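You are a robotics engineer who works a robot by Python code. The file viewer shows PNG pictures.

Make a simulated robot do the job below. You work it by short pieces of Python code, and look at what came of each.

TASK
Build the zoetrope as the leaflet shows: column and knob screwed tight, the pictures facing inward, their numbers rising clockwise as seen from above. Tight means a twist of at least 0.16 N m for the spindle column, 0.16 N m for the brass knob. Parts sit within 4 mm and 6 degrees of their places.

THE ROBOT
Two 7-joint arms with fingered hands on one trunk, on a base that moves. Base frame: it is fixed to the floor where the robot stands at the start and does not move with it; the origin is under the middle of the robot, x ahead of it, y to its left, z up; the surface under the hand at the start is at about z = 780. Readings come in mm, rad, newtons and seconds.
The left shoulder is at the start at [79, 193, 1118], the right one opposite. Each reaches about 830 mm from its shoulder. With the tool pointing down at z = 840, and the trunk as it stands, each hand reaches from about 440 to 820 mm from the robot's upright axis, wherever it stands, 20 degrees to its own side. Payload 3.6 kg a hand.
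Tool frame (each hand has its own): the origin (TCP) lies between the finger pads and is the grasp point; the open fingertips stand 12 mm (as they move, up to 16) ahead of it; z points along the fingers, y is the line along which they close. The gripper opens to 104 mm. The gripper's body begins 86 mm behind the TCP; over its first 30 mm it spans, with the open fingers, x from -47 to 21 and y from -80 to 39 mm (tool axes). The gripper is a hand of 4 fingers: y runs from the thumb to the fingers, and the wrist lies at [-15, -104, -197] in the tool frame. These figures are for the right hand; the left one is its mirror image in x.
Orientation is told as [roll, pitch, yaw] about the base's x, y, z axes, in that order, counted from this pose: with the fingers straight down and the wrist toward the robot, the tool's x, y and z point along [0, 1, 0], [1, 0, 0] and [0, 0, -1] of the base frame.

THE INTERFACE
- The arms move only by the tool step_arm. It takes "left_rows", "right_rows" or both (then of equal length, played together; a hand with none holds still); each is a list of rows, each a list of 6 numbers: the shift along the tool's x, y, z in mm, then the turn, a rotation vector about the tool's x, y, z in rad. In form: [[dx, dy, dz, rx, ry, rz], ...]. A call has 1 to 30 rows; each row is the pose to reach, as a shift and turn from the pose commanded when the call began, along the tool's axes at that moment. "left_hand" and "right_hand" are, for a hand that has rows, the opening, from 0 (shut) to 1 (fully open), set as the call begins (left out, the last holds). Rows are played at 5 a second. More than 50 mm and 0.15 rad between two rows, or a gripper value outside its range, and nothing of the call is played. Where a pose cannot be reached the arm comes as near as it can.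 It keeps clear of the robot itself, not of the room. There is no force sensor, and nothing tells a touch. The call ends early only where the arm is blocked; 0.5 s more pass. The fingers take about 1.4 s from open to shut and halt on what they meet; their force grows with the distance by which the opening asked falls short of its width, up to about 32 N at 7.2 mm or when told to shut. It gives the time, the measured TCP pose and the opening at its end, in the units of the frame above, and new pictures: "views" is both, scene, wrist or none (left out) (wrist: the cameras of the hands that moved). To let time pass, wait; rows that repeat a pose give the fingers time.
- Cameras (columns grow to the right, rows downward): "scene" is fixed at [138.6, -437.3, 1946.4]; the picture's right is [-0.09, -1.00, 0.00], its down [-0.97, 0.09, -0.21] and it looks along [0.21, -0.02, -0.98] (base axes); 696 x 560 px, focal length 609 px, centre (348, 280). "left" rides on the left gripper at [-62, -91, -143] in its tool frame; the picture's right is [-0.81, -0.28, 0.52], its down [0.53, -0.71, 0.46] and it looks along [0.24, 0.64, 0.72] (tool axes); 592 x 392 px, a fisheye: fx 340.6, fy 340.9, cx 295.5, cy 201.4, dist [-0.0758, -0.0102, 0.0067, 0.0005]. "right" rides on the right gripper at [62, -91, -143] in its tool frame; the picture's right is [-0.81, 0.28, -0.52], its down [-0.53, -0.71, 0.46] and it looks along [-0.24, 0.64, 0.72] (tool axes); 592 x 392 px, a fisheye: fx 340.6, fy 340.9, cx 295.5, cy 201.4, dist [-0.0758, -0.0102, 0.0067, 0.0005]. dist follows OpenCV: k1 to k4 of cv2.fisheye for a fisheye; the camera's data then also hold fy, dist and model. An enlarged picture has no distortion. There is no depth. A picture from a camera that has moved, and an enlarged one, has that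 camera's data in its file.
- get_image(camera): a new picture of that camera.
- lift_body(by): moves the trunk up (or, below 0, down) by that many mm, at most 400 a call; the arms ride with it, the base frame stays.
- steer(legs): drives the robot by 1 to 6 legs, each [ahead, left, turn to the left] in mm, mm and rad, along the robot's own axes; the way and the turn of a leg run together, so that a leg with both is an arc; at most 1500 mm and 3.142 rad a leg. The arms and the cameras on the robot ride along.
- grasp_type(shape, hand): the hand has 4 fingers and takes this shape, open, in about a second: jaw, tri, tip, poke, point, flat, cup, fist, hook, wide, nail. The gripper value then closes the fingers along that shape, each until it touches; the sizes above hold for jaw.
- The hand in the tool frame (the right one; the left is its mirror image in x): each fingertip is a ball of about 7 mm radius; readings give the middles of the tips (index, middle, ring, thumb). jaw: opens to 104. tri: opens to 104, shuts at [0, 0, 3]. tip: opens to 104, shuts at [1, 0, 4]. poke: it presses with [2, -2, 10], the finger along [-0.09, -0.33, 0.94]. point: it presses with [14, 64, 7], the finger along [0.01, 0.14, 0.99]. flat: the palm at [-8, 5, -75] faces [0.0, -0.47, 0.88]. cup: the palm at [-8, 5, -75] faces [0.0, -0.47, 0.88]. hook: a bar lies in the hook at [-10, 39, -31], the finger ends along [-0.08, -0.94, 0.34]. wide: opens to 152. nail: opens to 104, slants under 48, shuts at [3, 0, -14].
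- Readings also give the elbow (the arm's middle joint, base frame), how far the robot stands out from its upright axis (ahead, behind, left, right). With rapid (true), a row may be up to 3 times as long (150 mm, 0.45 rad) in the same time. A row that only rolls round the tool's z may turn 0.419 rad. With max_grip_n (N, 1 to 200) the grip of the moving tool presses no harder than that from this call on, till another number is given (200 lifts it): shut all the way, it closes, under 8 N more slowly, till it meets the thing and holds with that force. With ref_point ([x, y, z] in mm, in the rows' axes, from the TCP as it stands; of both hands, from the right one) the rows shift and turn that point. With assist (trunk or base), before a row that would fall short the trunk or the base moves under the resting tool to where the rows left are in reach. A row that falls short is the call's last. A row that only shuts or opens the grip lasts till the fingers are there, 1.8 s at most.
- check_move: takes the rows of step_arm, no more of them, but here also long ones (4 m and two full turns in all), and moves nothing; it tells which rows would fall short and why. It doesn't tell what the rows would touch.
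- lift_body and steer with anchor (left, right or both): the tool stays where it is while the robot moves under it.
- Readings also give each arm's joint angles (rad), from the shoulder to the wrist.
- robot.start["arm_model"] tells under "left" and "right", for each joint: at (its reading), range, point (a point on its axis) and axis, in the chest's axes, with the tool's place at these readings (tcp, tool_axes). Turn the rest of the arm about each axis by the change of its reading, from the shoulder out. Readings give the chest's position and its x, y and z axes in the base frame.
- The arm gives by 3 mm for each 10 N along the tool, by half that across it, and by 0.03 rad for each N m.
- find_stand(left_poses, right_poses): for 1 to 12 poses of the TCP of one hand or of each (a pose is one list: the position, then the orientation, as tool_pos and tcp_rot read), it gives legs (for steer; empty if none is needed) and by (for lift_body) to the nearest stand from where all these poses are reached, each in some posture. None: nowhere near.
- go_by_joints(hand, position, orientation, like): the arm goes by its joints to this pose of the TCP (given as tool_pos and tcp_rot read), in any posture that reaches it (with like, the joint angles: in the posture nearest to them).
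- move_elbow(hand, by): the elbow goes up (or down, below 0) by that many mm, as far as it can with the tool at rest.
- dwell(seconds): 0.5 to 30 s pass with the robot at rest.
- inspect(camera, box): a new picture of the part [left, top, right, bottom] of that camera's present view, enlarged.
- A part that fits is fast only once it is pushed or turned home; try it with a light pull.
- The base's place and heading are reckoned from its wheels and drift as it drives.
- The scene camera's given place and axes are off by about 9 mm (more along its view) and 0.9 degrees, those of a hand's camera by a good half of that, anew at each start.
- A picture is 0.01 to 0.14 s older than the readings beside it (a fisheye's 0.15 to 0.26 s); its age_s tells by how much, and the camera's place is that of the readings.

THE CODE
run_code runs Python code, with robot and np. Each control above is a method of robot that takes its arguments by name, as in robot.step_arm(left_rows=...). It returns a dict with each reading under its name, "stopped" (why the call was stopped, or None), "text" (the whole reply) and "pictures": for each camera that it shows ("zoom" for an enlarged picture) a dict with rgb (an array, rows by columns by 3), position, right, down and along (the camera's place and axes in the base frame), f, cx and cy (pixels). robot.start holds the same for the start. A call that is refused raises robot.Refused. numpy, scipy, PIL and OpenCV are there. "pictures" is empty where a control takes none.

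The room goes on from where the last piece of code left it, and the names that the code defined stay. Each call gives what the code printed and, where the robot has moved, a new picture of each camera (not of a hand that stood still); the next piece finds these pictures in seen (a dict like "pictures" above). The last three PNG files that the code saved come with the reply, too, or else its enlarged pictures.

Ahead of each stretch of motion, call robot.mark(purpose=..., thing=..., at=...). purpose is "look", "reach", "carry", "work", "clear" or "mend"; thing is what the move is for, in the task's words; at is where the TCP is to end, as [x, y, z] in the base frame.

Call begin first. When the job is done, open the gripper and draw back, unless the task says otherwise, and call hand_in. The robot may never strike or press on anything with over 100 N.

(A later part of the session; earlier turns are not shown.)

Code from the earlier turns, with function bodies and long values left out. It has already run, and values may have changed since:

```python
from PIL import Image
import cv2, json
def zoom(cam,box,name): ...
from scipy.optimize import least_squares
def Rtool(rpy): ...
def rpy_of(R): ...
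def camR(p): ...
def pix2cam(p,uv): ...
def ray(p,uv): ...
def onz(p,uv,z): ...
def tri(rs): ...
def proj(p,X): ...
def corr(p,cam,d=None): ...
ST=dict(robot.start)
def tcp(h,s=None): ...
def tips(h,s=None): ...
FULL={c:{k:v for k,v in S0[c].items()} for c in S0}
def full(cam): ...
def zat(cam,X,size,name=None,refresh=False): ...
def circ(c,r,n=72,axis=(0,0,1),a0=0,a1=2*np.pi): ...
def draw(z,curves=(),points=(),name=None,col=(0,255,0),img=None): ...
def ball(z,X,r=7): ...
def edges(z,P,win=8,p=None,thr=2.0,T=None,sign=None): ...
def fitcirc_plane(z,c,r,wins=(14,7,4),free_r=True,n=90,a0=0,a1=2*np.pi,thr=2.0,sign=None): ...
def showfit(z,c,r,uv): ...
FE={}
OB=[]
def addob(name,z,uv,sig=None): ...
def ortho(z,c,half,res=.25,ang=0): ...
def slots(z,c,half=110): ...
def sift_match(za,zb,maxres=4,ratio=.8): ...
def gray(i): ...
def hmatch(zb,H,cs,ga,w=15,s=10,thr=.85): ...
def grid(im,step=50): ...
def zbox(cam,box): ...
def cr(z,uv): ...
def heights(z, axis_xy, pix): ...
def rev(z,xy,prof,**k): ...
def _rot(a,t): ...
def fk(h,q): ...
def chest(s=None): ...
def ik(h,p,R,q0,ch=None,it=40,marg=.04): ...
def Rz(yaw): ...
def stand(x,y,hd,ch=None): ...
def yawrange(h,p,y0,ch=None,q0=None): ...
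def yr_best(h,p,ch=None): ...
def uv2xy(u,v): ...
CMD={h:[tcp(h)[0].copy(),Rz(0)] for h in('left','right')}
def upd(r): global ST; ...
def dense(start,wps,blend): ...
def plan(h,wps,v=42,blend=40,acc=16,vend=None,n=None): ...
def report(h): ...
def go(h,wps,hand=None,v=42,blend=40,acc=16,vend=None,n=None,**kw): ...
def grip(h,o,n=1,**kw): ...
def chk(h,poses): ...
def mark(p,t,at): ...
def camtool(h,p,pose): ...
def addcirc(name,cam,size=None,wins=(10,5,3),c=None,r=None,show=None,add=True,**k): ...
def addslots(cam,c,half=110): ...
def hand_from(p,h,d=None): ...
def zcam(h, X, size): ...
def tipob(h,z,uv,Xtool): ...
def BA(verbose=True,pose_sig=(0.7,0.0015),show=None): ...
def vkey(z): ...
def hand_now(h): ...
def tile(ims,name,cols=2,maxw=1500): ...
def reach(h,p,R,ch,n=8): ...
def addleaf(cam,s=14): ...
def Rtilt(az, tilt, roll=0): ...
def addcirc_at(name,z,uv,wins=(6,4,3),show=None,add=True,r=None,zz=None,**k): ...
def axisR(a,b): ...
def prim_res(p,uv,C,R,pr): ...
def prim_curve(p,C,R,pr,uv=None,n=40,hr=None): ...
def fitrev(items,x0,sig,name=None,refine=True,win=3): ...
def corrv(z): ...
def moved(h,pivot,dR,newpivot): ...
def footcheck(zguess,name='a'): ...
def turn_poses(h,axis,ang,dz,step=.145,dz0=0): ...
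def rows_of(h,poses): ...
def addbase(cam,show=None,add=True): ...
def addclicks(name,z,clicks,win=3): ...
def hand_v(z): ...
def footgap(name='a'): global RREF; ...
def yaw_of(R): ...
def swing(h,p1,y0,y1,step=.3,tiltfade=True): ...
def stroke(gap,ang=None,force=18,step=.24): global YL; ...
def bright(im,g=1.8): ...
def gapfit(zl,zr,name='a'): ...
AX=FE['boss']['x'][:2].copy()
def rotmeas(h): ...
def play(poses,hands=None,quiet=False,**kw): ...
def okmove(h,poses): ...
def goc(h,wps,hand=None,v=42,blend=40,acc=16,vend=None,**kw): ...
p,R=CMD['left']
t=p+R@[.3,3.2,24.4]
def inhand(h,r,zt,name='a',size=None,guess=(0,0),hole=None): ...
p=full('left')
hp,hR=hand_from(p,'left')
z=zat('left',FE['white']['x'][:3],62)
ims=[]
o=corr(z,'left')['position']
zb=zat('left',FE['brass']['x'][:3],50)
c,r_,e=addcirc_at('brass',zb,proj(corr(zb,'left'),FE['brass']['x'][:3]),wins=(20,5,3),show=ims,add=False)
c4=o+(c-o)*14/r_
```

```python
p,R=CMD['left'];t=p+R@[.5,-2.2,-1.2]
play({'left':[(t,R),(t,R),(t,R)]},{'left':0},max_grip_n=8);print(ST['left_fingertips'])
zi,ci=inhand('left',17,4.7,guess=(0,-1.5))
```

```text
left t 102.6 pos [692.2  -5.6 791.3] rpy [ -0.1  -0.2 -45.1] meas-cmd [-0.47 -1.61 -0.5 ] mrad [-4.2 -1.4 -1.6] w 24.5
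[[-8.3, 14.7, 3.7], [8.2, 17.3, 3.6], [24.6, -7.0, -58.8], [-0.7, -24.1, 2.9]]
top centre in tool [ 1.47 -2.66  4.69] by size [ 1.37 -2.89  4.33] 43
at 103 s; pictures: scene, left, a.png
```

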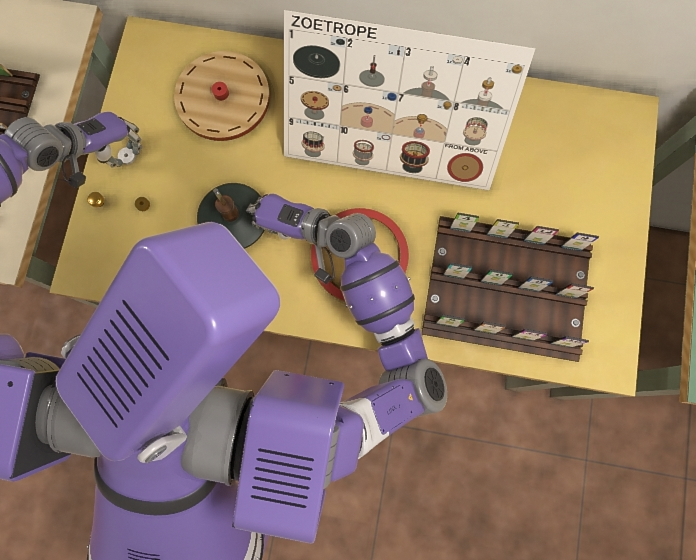

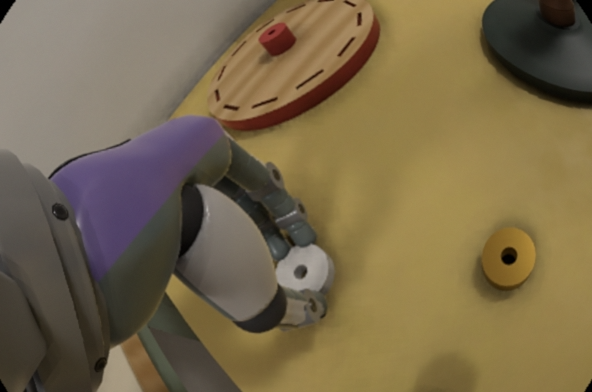

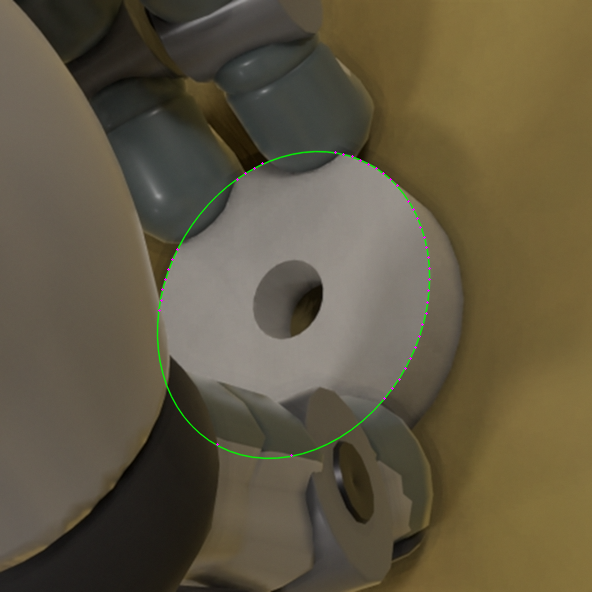

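```python
for n in('white',): 
    FE['f_'+n]=FE.pop(n)
    for o in OB:
        if o['name']==n:o['name']='f_'+n
def retire(n):
    FE['f_'+n]=FE.pop(n)
    for o in OB:
        if o['name']==n:o['name']='f_'+n
retire('boss');retire('stud')
# the spindle tip as the scene and right cameras see it now
full('scene');full('right')
zt1=zat('scene',np.r_[AX,930],50);zt2=zat('right',np.r_[AX,925],50)
p,R=CMD['left'];mark('carry','white washer',np.r_[AX,955])
go('left',[(p+[0,0,30],R)],v=10,acc=5,vend=8);print(ST['left_fingertips'])
zi,ci=inhand('left',17,4.5,guess=(1,-2),name=None)
tile([zi['rgb'],zt1['rgb'],zt2['rgb']],'a')
```

```text
left t 103.9 pos [691.4  -3.9 821.5] rpy [ -0.1  -0.1 -45.1] meas-cmd [-1.27  0.09 -0.3 ] mrad [-2.1 -0.7 -1.6] w 22.1
[[-8.3, 14.7, 3.7], [8.4, 15.1, 3.8], [25.0, -4.9, -65.0], [-0.1, -25.6, 3.4]]
top centre in tool [ 0.32 -3.09  4.5 ] by size [ 0.47 -3.01  4.71] 19
at 104 s; pictures: scene, left, a.png
```

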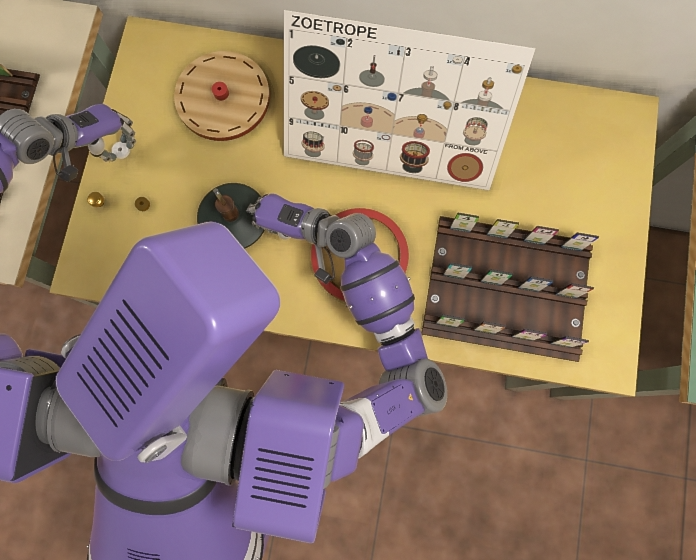

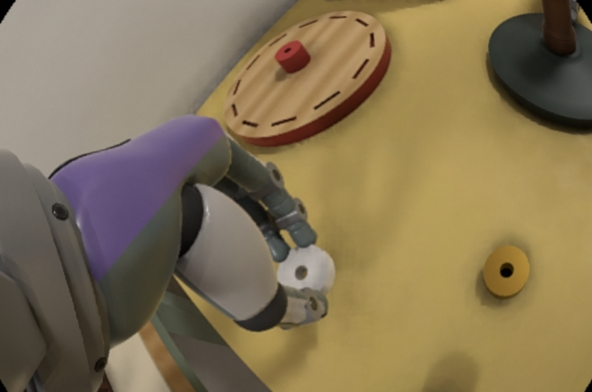

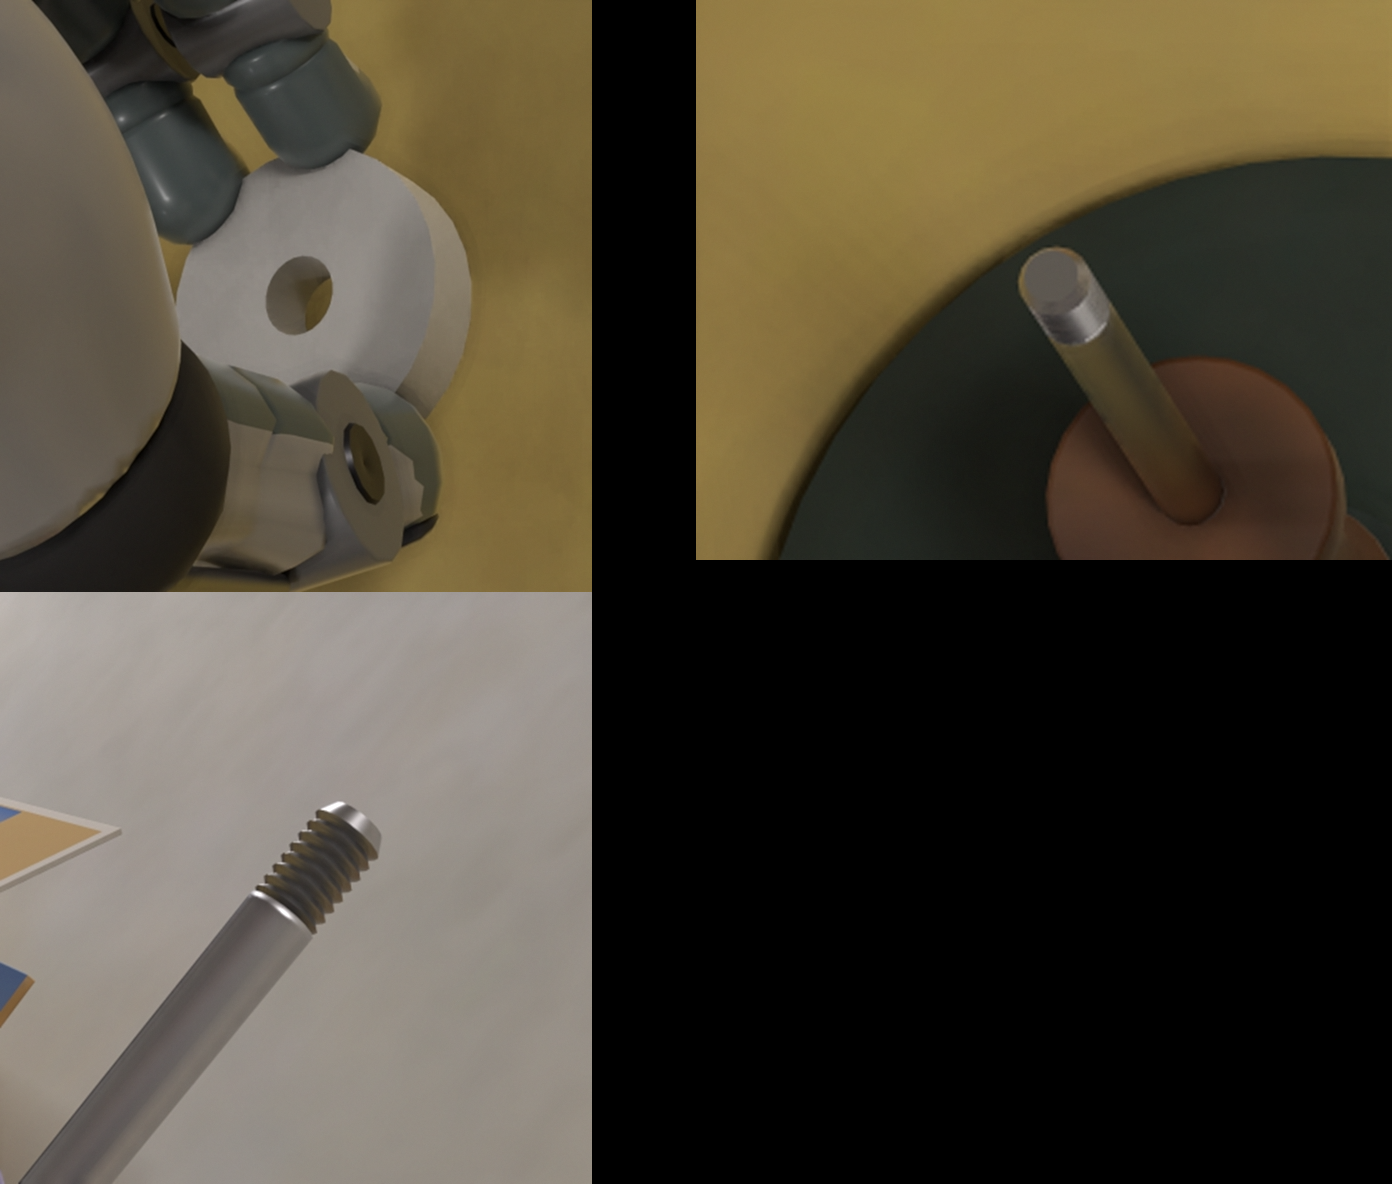

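```python
addcirc('blue','right',wins=(14,6,3));addcirc('brass','right',wins=(5,3));BA(show=['blue'],verbose=False)
def crv(z,uv): return ray(corrv(z),uv)
tipP,e=tri([crv(zt1,(356,277)),crv(zt2,(357,228))]);print(tipP,e,onz(corrv(zt1),(356,277),936))
AX=tipP[:2].copy();ZT=936.
R=CMD['left'][1];t=np.r_[AX,ZT+7]-R@[.4,-3.2,12.7];p=CMD['left'][0]
mark('carry','white washer',t)
goc('left',[(np.r_[p[:2]+(t-p)[:2]*.2,935],R),(np.r_[t[:2]+(p-t)[:2]*.15,985],R),(t+[0,0,12],R),(t,R)],v=34,acc=12,blend=[50,25,8],vend=4);print(ST['left_fingertips'])
for c in FULL: full(c)
zL=zat('left',np.r_[AX,ZT+3],70);zR=zat('right',np.r_[AX,ZT+3],56);tile([zL['rgb'],zR['rgb']],'a')
```

```text
blue right [ 379.1  -207.51  788.45] 11.11 90 d [-0.61  0.19  0.  ]
brass right [584.19 -32.36 789.51] 14.05 78 d [0.19 0.77 0.  ]
[ 540.91 -214.68  937.01] [0.3, 0.3] [ 541.12 -214.3   936.  ]
left t 107.2 pos [ 541.1 -216.5  956.3] rpy [ -0.2   0.1 -45. ] meas-cmd [-1.79  0.73  0.6 ] mrad [-2.1  3.5 -0.6] w 0.0
[[-8.6, 3.3, 4.1], [8.7, 2.2, 3.6], [25.2, -6.9, -57.1], [-0.8, -5.4, 2.7]]
at 107 s; pictures: scene, left, a.png
```

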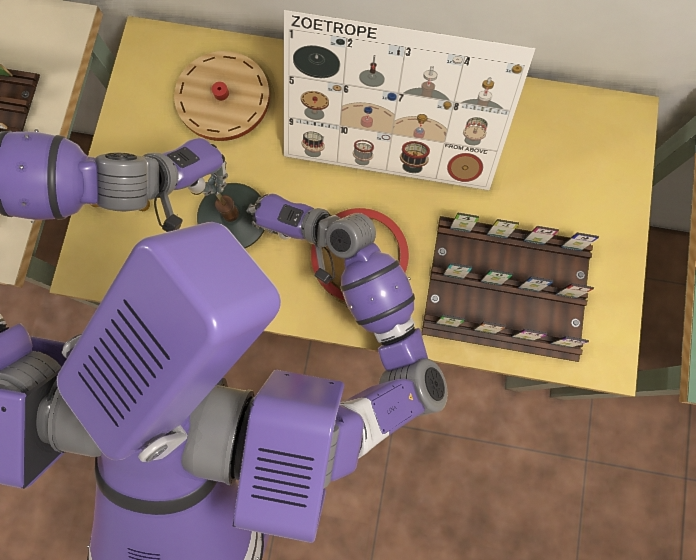

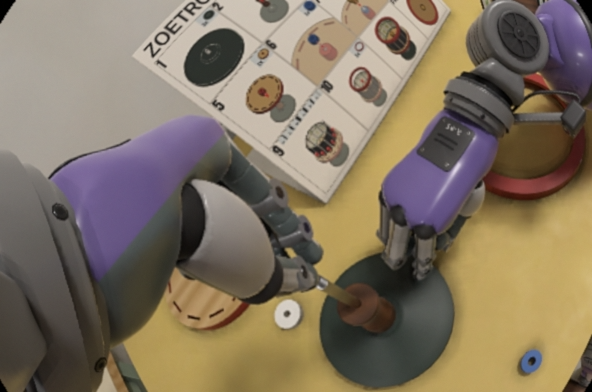

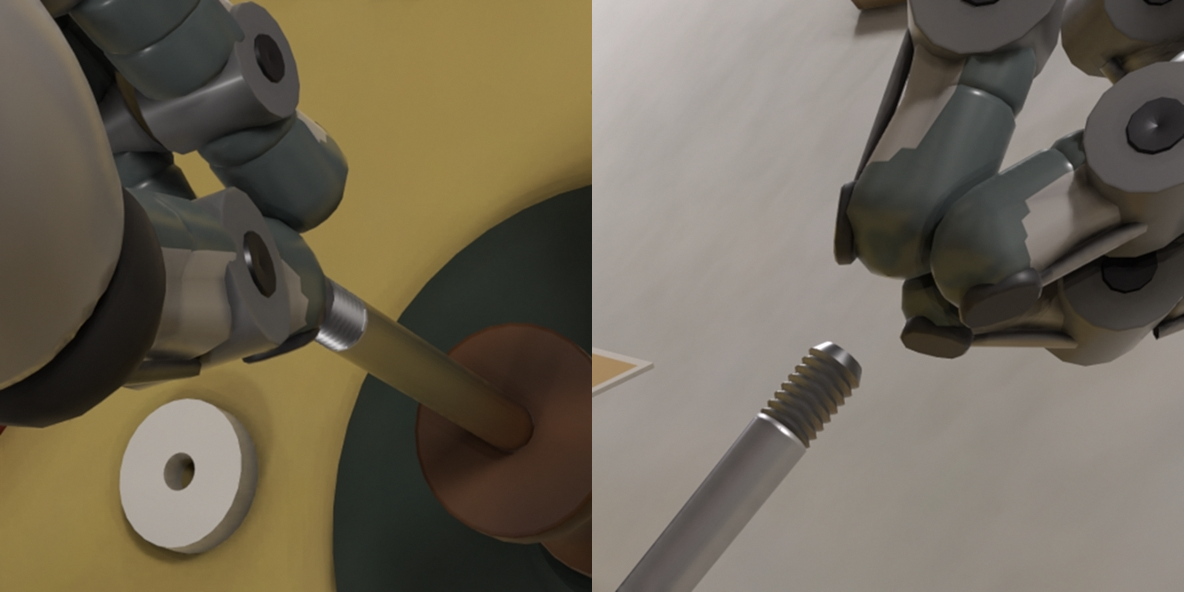

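```python
addleaf('left');addcirc('blue','left',wins=(14,6,3))
c=onz(corr(FULL['left'],'left'),(286,314),788);ims=[]
addcirc('white','left',c=c,r=17,wins=(16,6,3),show=ims);FE['white']['prior']=(np.r_[c,17],np.array([50,50,.7,.1]))
addcirc('white','scene',wins=(16,6,3),show=ims,add=False)
BA(show=['white','blue','brass']);tile(ims,'a')
hp,hR=hand_now('left');print(hp-CMD['left'][0])
```

```text
leaflet left 20
blue left [ 380.28 -207.28  788.47] 10.96 90 d [0.58 0.49 0.  ]
white left [ 650.56 -182.94  788.  ] 16.98 89 d [-1.57 -0.51  0.  ]
white scene [ 650.51 -181.87  788.  ] 16.81 8 d [-0.05  1.07  0.  ]
left [-2.28 -0.66 -6.63] [ 3.18 -0.26 -5.28] sd [0.38 0.39 0.54] [1.07 1.12 1.31]
right [ 0.98 -1.66 -0.61] [  0.38  -3.19 -12.97] sd [0.55 0.55 0.6 ] [1.48 1.21 1.38]
scene [-6.56 -5.67 -0.07] [ -5.63 -16.69  -7.62] sd [1.43 1.81 1.53] [1.48 1.13 1.54]
drift 0 [-1.46  2.52  0.03 -0.38]
cost 104.5 bad []
blue [ 379.78 -207.84  788.44   11.02] [0.37 0.41 0.65 0.04]
brass [583.92 -33.16 789.54  14.  ] [0.42 0.41 0.64 0.03]
white [ 650.45 -183.7   787.99   17.  ] [0.71 0.43 0.68 0.08]
[-1.76  0.83  0.32]
at 107 s; pictures: a.png
```

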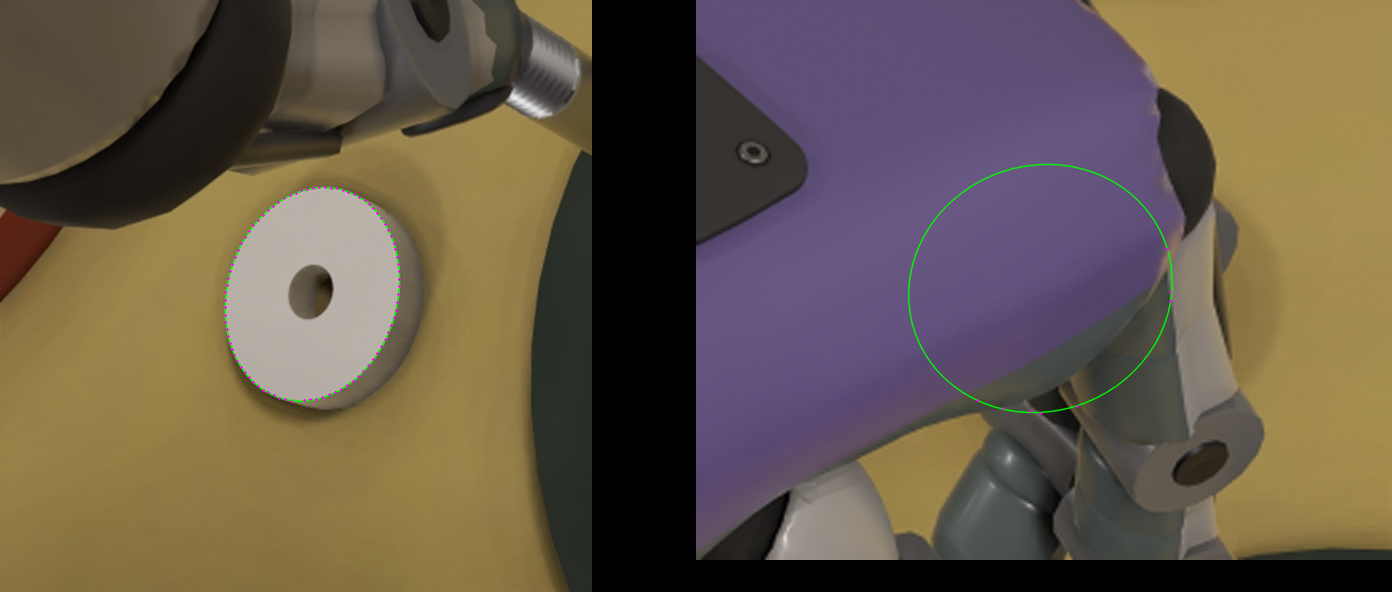

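```python
W=FE['white']['x'][:3].copy();RW=Rz(np.radians(-60))
mark('mend','white washer',np.r_[W[:2],780])
goc('left',[(CMD['left'][0]+[30,8,12],Rz(np.radians(-49))),(np.r_[W[:2],905],RW)],blend=25)
upd(robot.grasp_type(shape='nail',hand='left'));print(ST['left_fingertips'],ST['left_width'])
goc('left',[(np.r_[W[:2],812],RW)],hand=44/104,v=24,acc=10);print(ST['left_fingertips'])
def seerel(h,name,r=None,show=None,wins=(20,6,3),add=True):
    p=full(h);p['cam']=h;hp,hR=hand_from(p,h);f=FE[name]['x'];r=r or f[3]
    z,c,r2,e=addcirc(name,h,wins=wins,show=show,add=add);o=corr(z,h)['position'];c4=o+(c-o)*r/r2
    print(name,'in tool',hR.T@(c4-hp),'hand-cmd by picture',f[:3]-(c4-hp)-CMD[h][0]);return hR.T@(c4-hp)
ims=[];seerel('left','white',show=ims,add=False);ims.append(zat('left',CMD['left'][0],110)['rgb']);tile(ims,'a')
```

```text
left t 108.8 pos [ 649.5 -183.8  906.4] rpy [ -0.2  -0.2 -59.8] meas-cmd [-0.95 -0.1   1.4 ] mrad [-4.6  2.   3.2] w 0.0
[[-2.3, 52.4, 4.9], [8.5, -4.0, -45.8], [25.5, -8.7, -55.9], [0.4, -54.3, 3.1]] 95.1
left t 111.5 pos [ 649.8 -183.7  812.5] rpy [ -0.1  -0.1 -59.8] meas-cmd [-0.65 -0.    0.5 ] mrad [-1.9  1.2  4.2] w 46.6
[[-0.8, 29.6, -13.5], [7.3, -4.5, -47.8], [24.3, -6.4, -55.8], [-1.0, -29.5, -15.1]]
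white left [ 650.65 -183.04  787.99] 16.98 71 d [0.21 0.66 0.  ]
white in tool [ 2.07  0.58 22.94] hand-cmd by picture [-2.02 -0.48 -1.06]
at 111 s; pictures: scene, left, a.png
```

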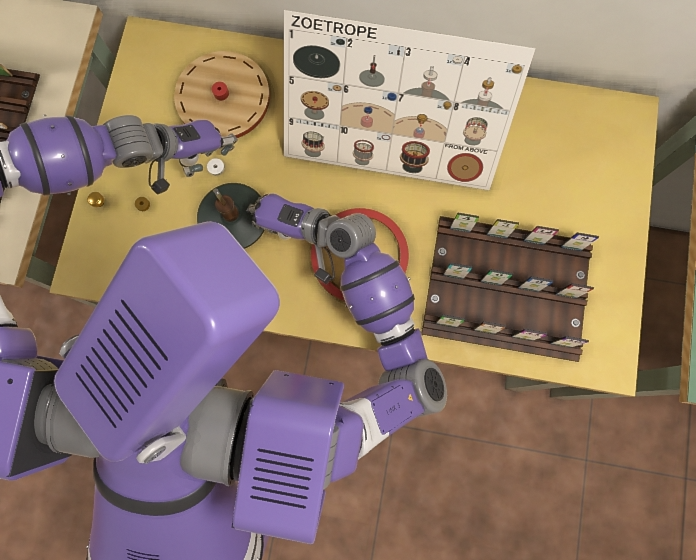

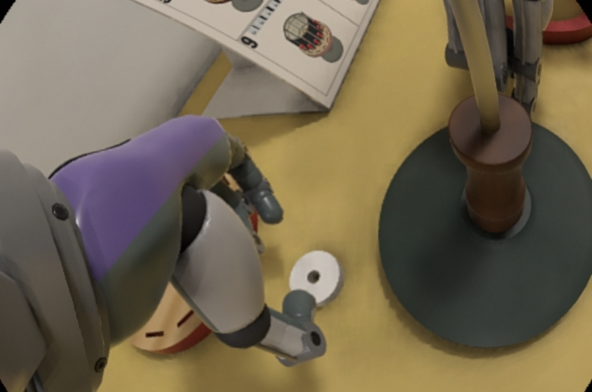

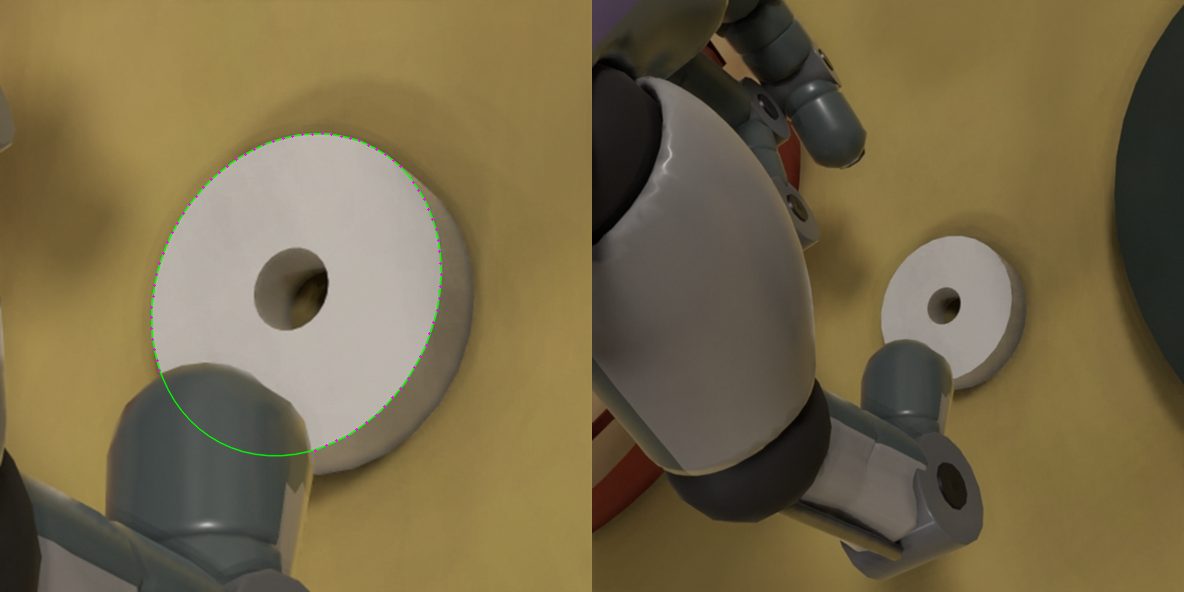

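```python
p,R=CMD['left'];t=p+R@[3.2,.5,29]
go('left',[(p+R@[3.2,.5,12],R),(t,R)],v=12,blend=8,vend=4)
ims=[];c=seerel('left','white',show=ims,add=False,wins=(14,6,3));ims.append(zat('scene',W,90)['rgb']);tile(ims,'a');print(ST['left_fingertips'])
```

```text
left t 112.6 pos [ 653.8 -182.8  782.4] rpy [ -0.1  -0.1 -59.8] meas-cmd [ 0.33 -0.27 -0.6 ] mrad [-1.9  1.2  4.2] w 44.0
white left [ 651.91 -182.53  787.99] 16.91 79 d [1.46 1.17 0.  ]
white in tool [-1.49 -0.01 -4.39] hand-cmd by picture [-1.74 -0.43  0.6 ]
[[-2.2, 29.3, -14.3], [9.4, -3.8, -46.9], [25.7, -7.2, -55.0], [-1.0, -29.5, -15.1]]
at 113 s; pictures: scene, left, a.png
```

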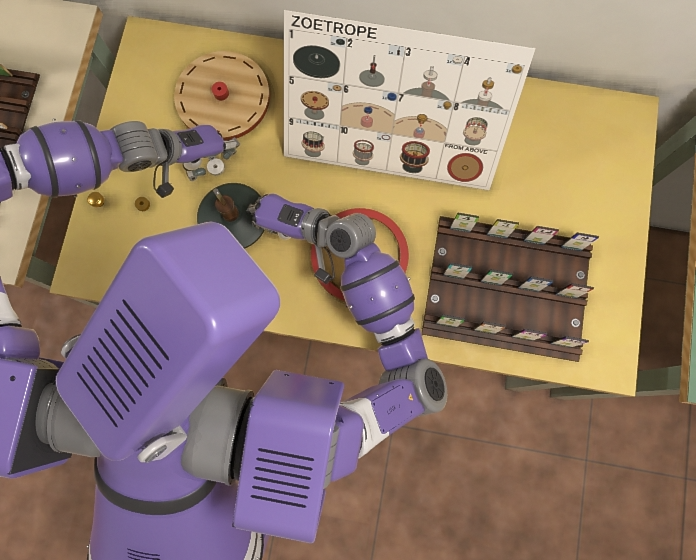

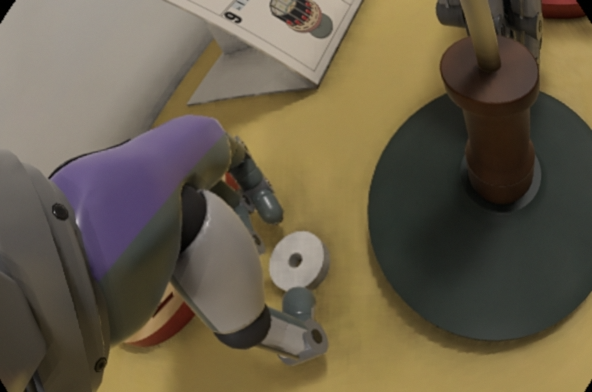

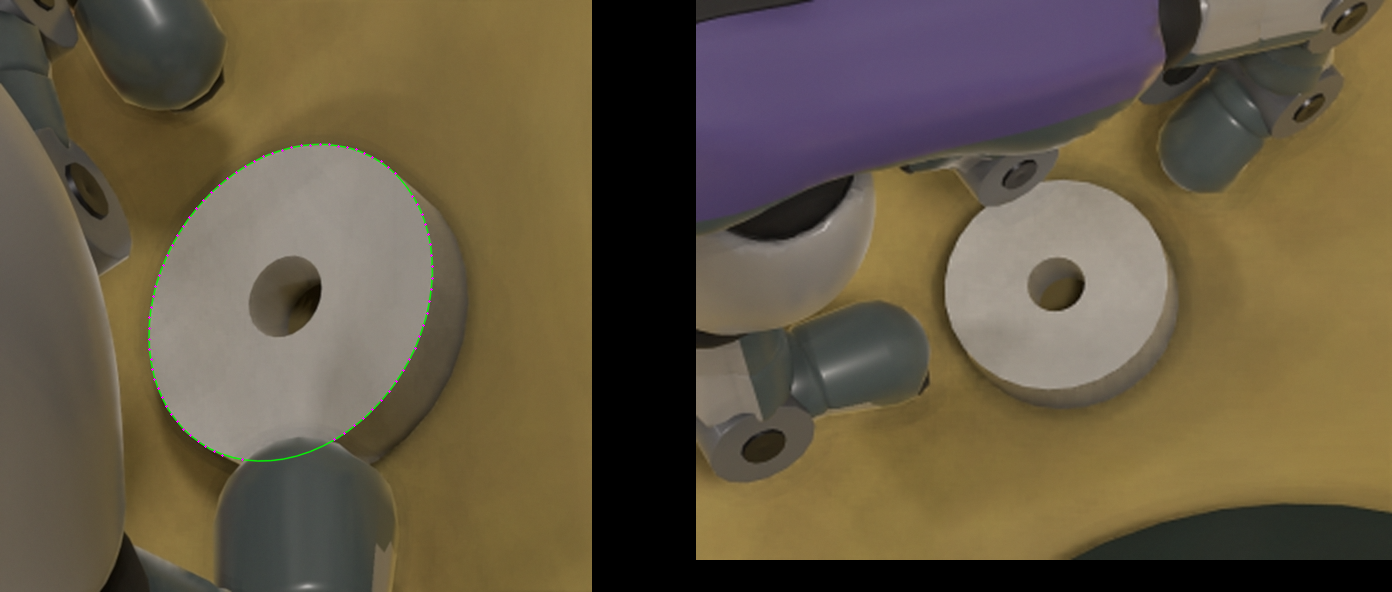

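```python
p,R=CMD['left']
play({'left':[(p+[0,0,-4],R),(p+[0,0,-8],R),(p+[0,0,-10],R)]});print(ST['left_fingertips'])
c=seerel('left','white',add=False,wins=(14,6,3))
grip('left',0,max_grip_n=5);print(ST['left_fingertips'])
ims=[];c=seerel('left','white',show=ims,add=False,wins=(14,6,3));ims.append(zat('scene',W,80)['rgb']);tile(ims,'a')
```

```text
left t 113.5 pos [ 653.  -183.4  774. ] rpy [ -0.1  -0.2 -59.8] meas-cmd [-0.47 -0.87  1.  ] mrad [-3.6  0.2  4.2] w 43.9
[[-2.2, 29.3, -14.3], [9.4, -3.8, -46.9], [25.7, -7.2, -55.0], [-1.0, -29.5, -15.1]]
white left [ 650.79 -183.72  787.99] 16.98 69 d [ 0.35 -0.02  0.  ]
white in tool [ -1.57  -0.57 -14.98] hand-cmd by picture [-1.41 -0.94  0.01]
left t 114.2 pos [ 653.1 -183.   773.9] rpy [ -0.1  -0.2 -59.8] meas-cmd [-0.37 -0.47  0.9 ] mrad [-3.6  0.2  4.2] w 34.1
[[-2.6, 22.5, -14.2], [9.4, -3.8, -46.9], [25.7, -7.2, -55.0], [-0.6, -25.1, -14.8]]
white left [ 651.26 -184.56  787.99] 17.02 64 d [ 0.81 -0.86  0.  ]
white in tool [ -2.04   0.33 -15.47] hand-cmd by picture [-1.46  0.07 -0.49]
at 114 s; pictures: scene, left, a.png
```

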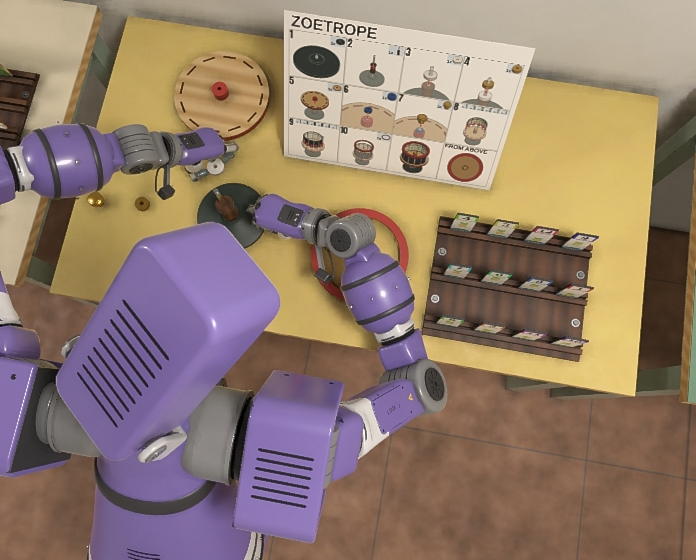

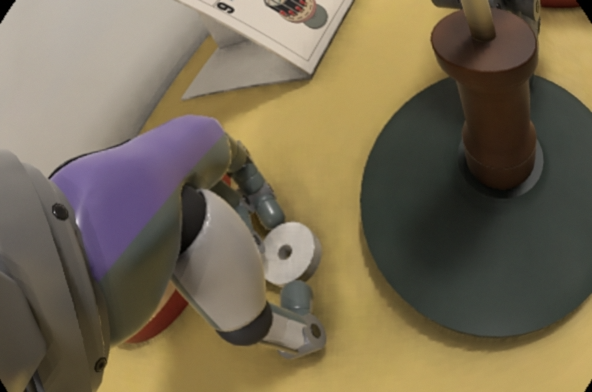

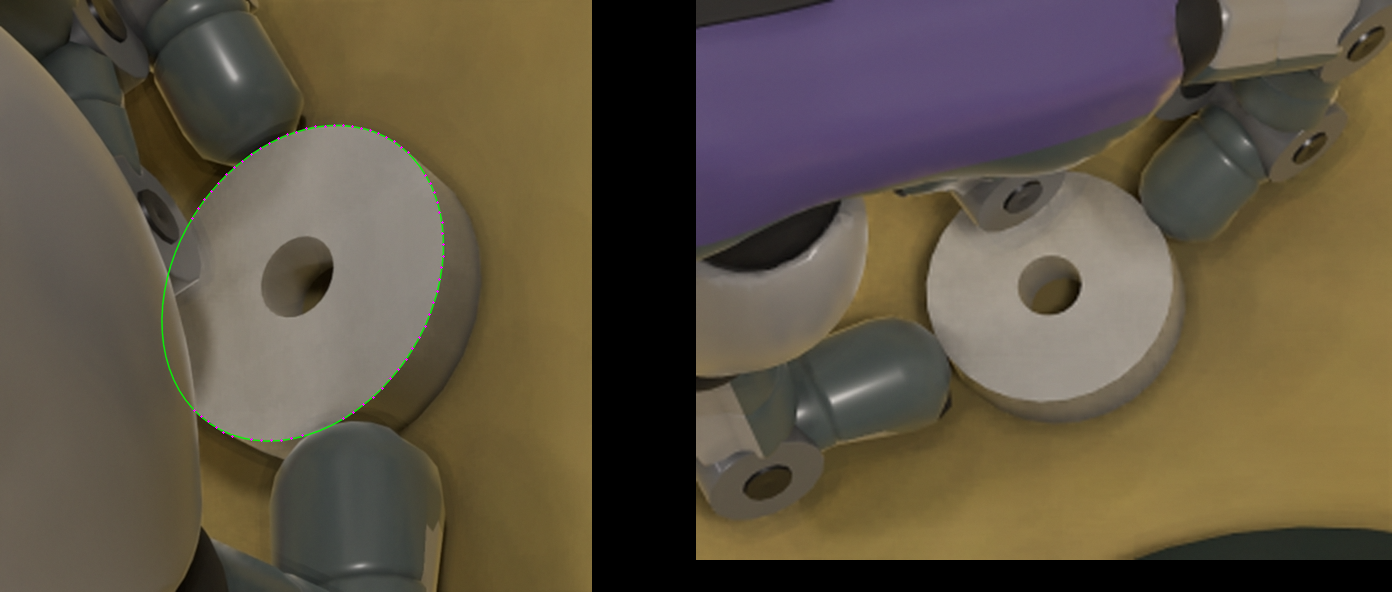

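```python
play({'left':[tuple(CMD['left'])]*4});print(ST['left_fingertips'])
ims=[];c=seerel('left','white',show=ims,add=False,wins=(14,6,3));ims.append(zat('scene',W,80)['rgb']);tile(ims,'a')
```

```text
left t 115.5 pos [ 651.8 -183.5  772.8] rpy [ -0.1  -0.1 -59.8] meas-cmd [-1.67 -0.97 -0.2 ] mrad [-1.9  1.2  4.2] w 28.4
[[-1.6, 20.6, -14.3], [8.6, -3.5, -56.0], [24.3, -6.5, -63.6], [-2.5, -22.3, -14.7]]
white left [ 649.86 -184.42  787.99] 16.98 55 d [-0.59 -0.72  0.  ]
white in tool [ -2.91   0.18 -15.31] hand-cmd by picture [-0.64  0.4  -0.33]
at 116 s; pictures: scene, left, a.png
```

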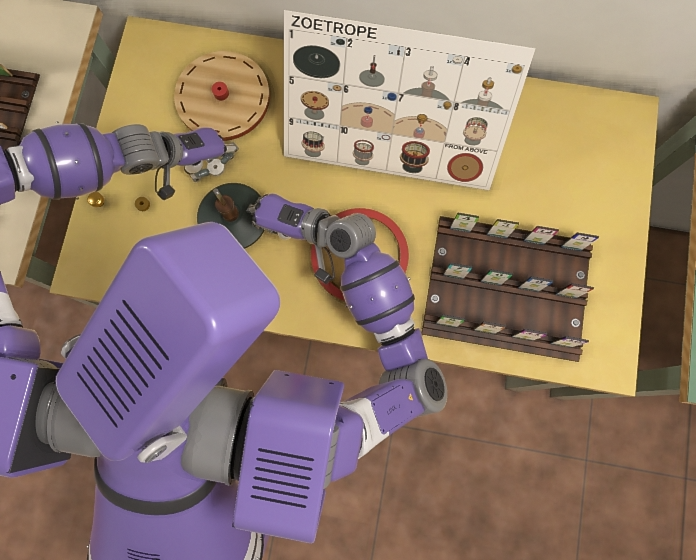

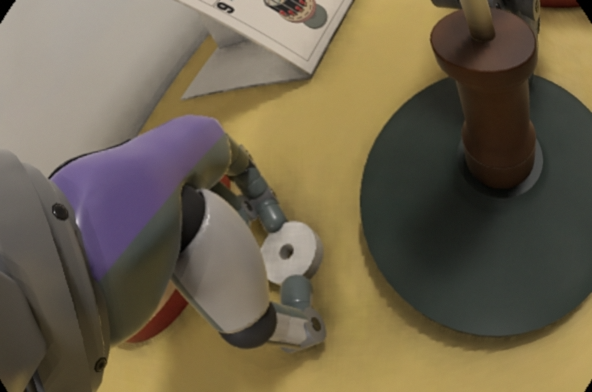

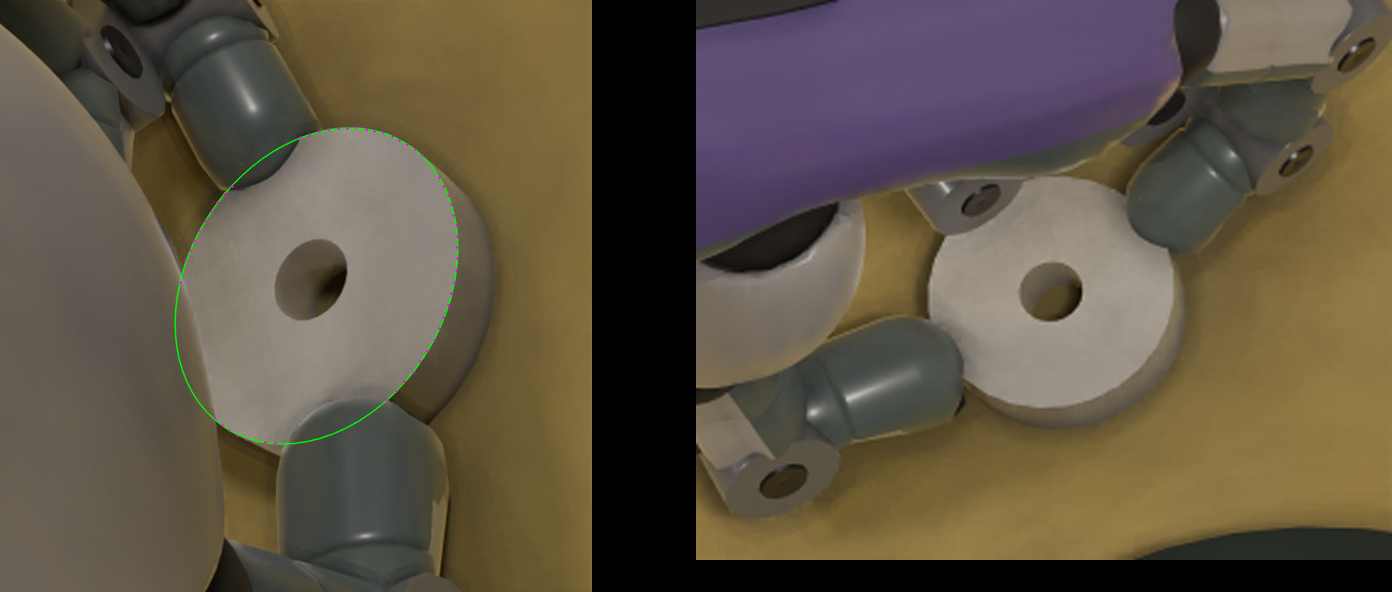

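```python
retire('white') if 'f_white' not in FE else (FE.pop('white'),OB.__setitem__(slice(None),[o for o in OB if o['name']!='white']))
p,R=CMD['left'];mark('carry','white washer',np.r_[AX,935])
play({'left':[(p+[0,0,d],R) for d in(4,11,19,27,35,41)]});print(ST['left_fingertips'])
def heldfit(h,r,c0,th=None,name='a',hole=4.3,tilt0=(0,0)):
    """5-dof fit of a held washer in the tool frame from its own hand's camera"""
    p=full(h);p['cam']=h;hp,hR=hand_from(p,h);C=hp+hR@np.array(c0,float);z=zat(h,C,r*3.4);P=corr(z,h)
    x=np.r_[C,tilt0];o=P['position'];az=np.arctan2(*(o-C)[1::-1])
    for w in(14,6,3,2.5):
        R_=axisR(*x[3:]);a=R_[:,2];E=[]
        prims=[(('c',r*.996,0),0,2*np.pi),(('c',hole,0),0,2*np.pi)]+([(('c',r*.996,-th),az-1.1,az+1.1)] if th and w<10 else [])
        for pr,a0,a1 in prims: E.append(edges(z,circ(x[:3]+a*pr[2],pr[1],70 if pr[1]>6 else 30,a,a0,a1),w,p=P,thr=1.5)[0])
        f=lambda x:np.concatenate([prim_res(P,e,x[:3],axisR(*x[3:]),pr[0]) for e,pr in zip(E,prims) if len(e)]+[(x[3:]-tilt0)/(.01 if w>10 else .2)])
        x=least_squares(f,x,loss='cauchy',f_scale=.7,x_scale=[1,1,1,.05,.05]).x
    a=axisR(*x[3:])[:,2];im=draw(z,[circ(x[:3]+a*pr[2],pr[1],72,a) for pr,_,_ in prims])
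    for e in E:
        for q in e: cv2.circle(im,(int(round(q[0])),int(round(q[1]))),1,(255,0,255),-1)
    if name: Image.fromarray(im).save(name+'.png')
    ct_,at_=hR.T@(x[:3]-hp),hR.T@a;print('top in tool',ct_,'axis in tool (deg)',np.degrees(at_[:2]));return ct_,at_,im
ct_,at_,im=heldfit('left',17,(-2.9,.2,-15.3),8)
```

```text
left t 117.1 pos [ 653.6 -182.6  815.2] rpy [ -0.1  -0.1 -59.8] meas-cmd [ 0.13 -0.07  1.2 ] mrad [-1.9  1.2  4.2] w 29.2
[[-1.6, 20.6, -14.3], [8.3, -3.3, -54.1], [24.8, -5.6, -61.4], [-0.4, -23.7, -14.8]]
top in tool [ -2.82   0.   -15.83] axis in tool (deg) [-1.07  1.11]
at 117 s; pictures: scene, left, a.png
```

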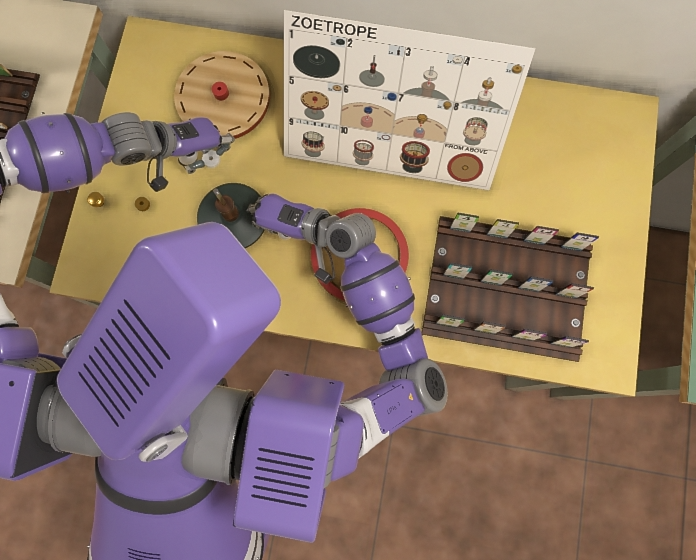

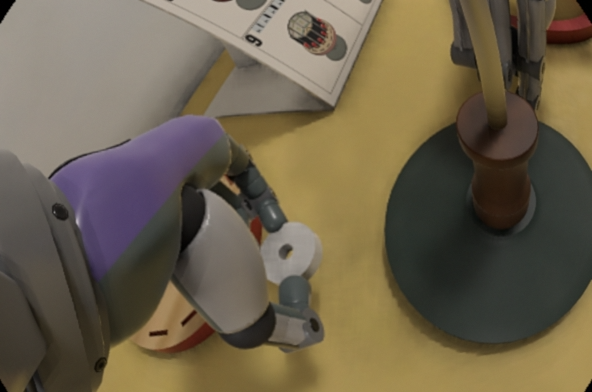

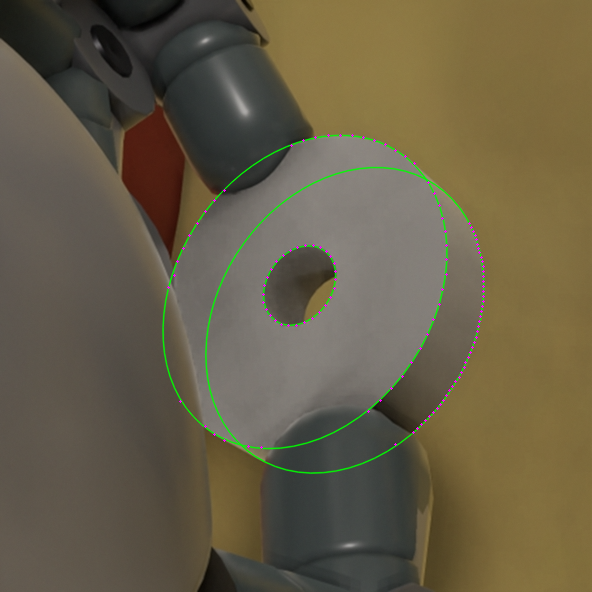

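```python
CMD['left'][0]=CMD['left'][0]+[-1.2,-.3,0]
p,R=CMD['left'];t=np.r_[AX,ZT+6]-R@(ct_+[0,0,8])
mark('carry','white washer',t)
goc('left',[(np.r_[p[:2]+(t-p)[:2]*.1,960],R),(t+[0,0,24],R),(t,R)],v=26,acc=9,blend=[45,16],vend=3);print(ST['left_fingertips'])
ct_,at_,im=heldfit('left',17,ct_,8,name=None)
full('right');zL=zat('left',np.r_[AX,ZT-8],80);zR=zat('right',np.r_[AX,ZT+3],56);tile([zL['rgb'],zR['rgb'],im],'a')
```

```text
left t 120.5 pos [ 541.9 -213.9  933.7] rpy [ -0.1  -0.1 -59.8] meas-cmd [-1.45 -0.63 -0.47] mrad [-1.9  1.2  4.2] w 28.9
[[-3.1, 20.8, -13.5], [9.0, -3.1, -55.1], [25.3, -5.1, -62.8], [-0.4, -23.7, -14.8]]
top in tool [ -3.03  -0.03 -15.79] axis in tool (deg) [-0.71  1.26]
at 121 s; pictures: scene, left, a.png
```

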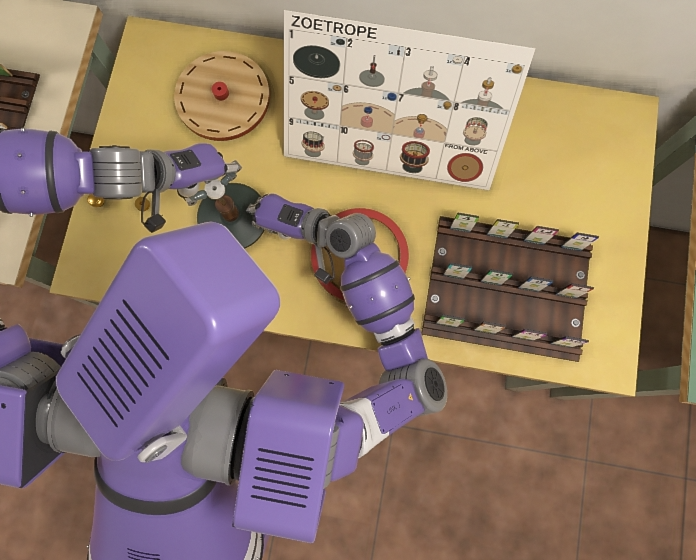

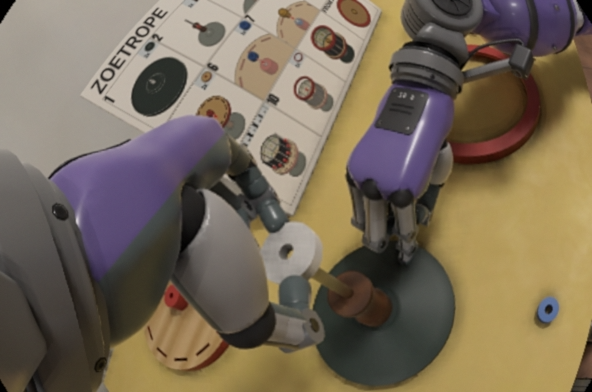

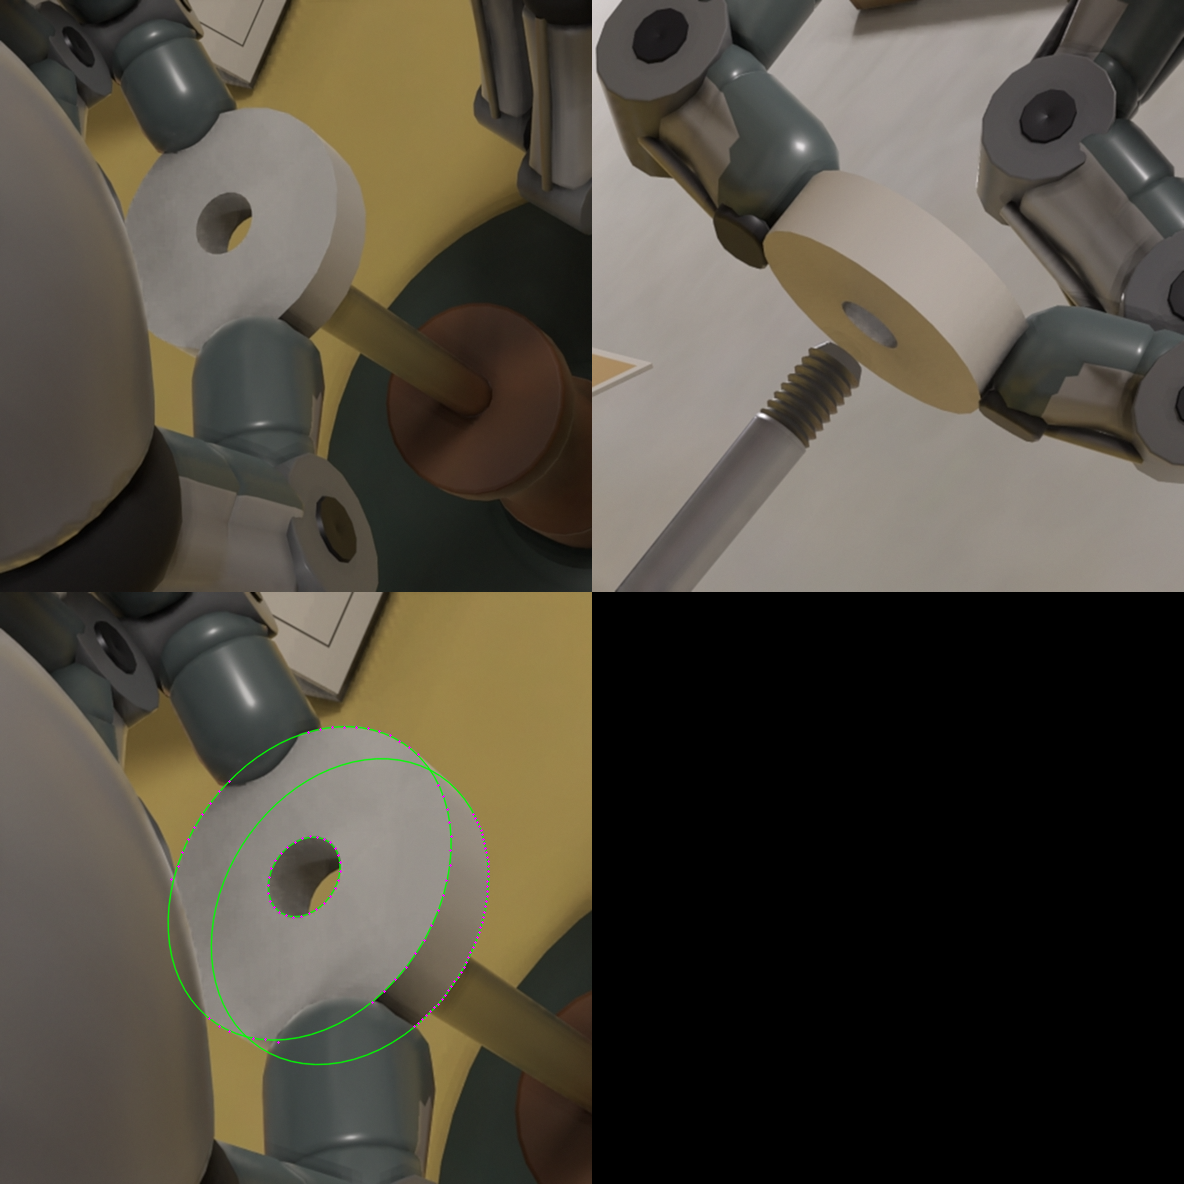

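```python
def spindle_plane(z,z0,z1,win=14,r=4,show=None):
    """unit normal n and offset of the vertical plane through the camera and the spindle"""
    p=corr(z,z['cam']);o=p['position'];c=AX.copy()
    for w in(win,5,3):
        u=(c-o[:2])/np.linalg.norm(c-o[:2]);s=np.array([-u[1],u[0]]);offs=[];pts=[]
        for sg in(1,-1):
            Q=np.array([np.r_[c+sg*r*s,zz] for zz in np.linspace(z0,z1,20)]);e,_=edges(z,Q,w,p=p,thr=1.2)
            if len(e)<4: continue
            d=np.atleast_2d(ray(p,e)[1]);lat=(d[:,:2]@s)/(d[:,:2]@u)*np.linalg.norm(c-o[:2]);offs.append(np.median(lat)-sg*r);pts+=list(e)
        c=c+s*np.mean(offs)
    if show is not None:
        im=draw(z,[np.array([np.r_[c,z0-20],np.r_[c,z1+40]])])
        for q in pts: cv2.circle(im,(int(round(q[0])),int(round(q[1]))),1,(255,0,255),-1)
        show.append(im)
    print(z['cam'],'edges',np.round(offs,2));return s,c
def lateral(z,s,c,X):
    # sideways miss of the point X (as this camera sees it) from the spindle
    return s@(np.array(X)[:2]-c)
def on_axis_plane(z,uv):
    o,d=cr(z,uv);t=np.linalg.norm(AX-o[:2])/np.linalg.norm(d[:2]);return o+t*d
ims=[]
sL,cL=spindle_plane(zL,875,903,show=ims);sR,cR_=spindle_plane(zR,900,923,show=ims)
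hp,hR=hand_from(FULL['left'],'left');bot=hp+hR@(ct_-at_*8);eL=lateral(zL,sL,cL,bot)
X=on_axis_plane(zR,(278,325));cc,rr,e=fitcirc_plane(zR,X,4.3,wins=(4,3),free_r=False);X=on_axis_plane(zR,proj(corr(zR,'right'),cc));eR=lateral(zR,sR,cR_,X)
d=np.linalg.solve([sL,sR],[eL,eR]);print('miss',eL,eR,d,'bottom z',bot[2],X[2]);tile(ims,'a')
```

```text
left edges [ 0.08 -0.09]
right edges [-0.01  0.01]
miss -0.8828663120787985 -0.15296944805461865 [-0.48 -0.74] bottom z 941.173419009813 941.5424027757081
at 121 s; pictures: a.png
```

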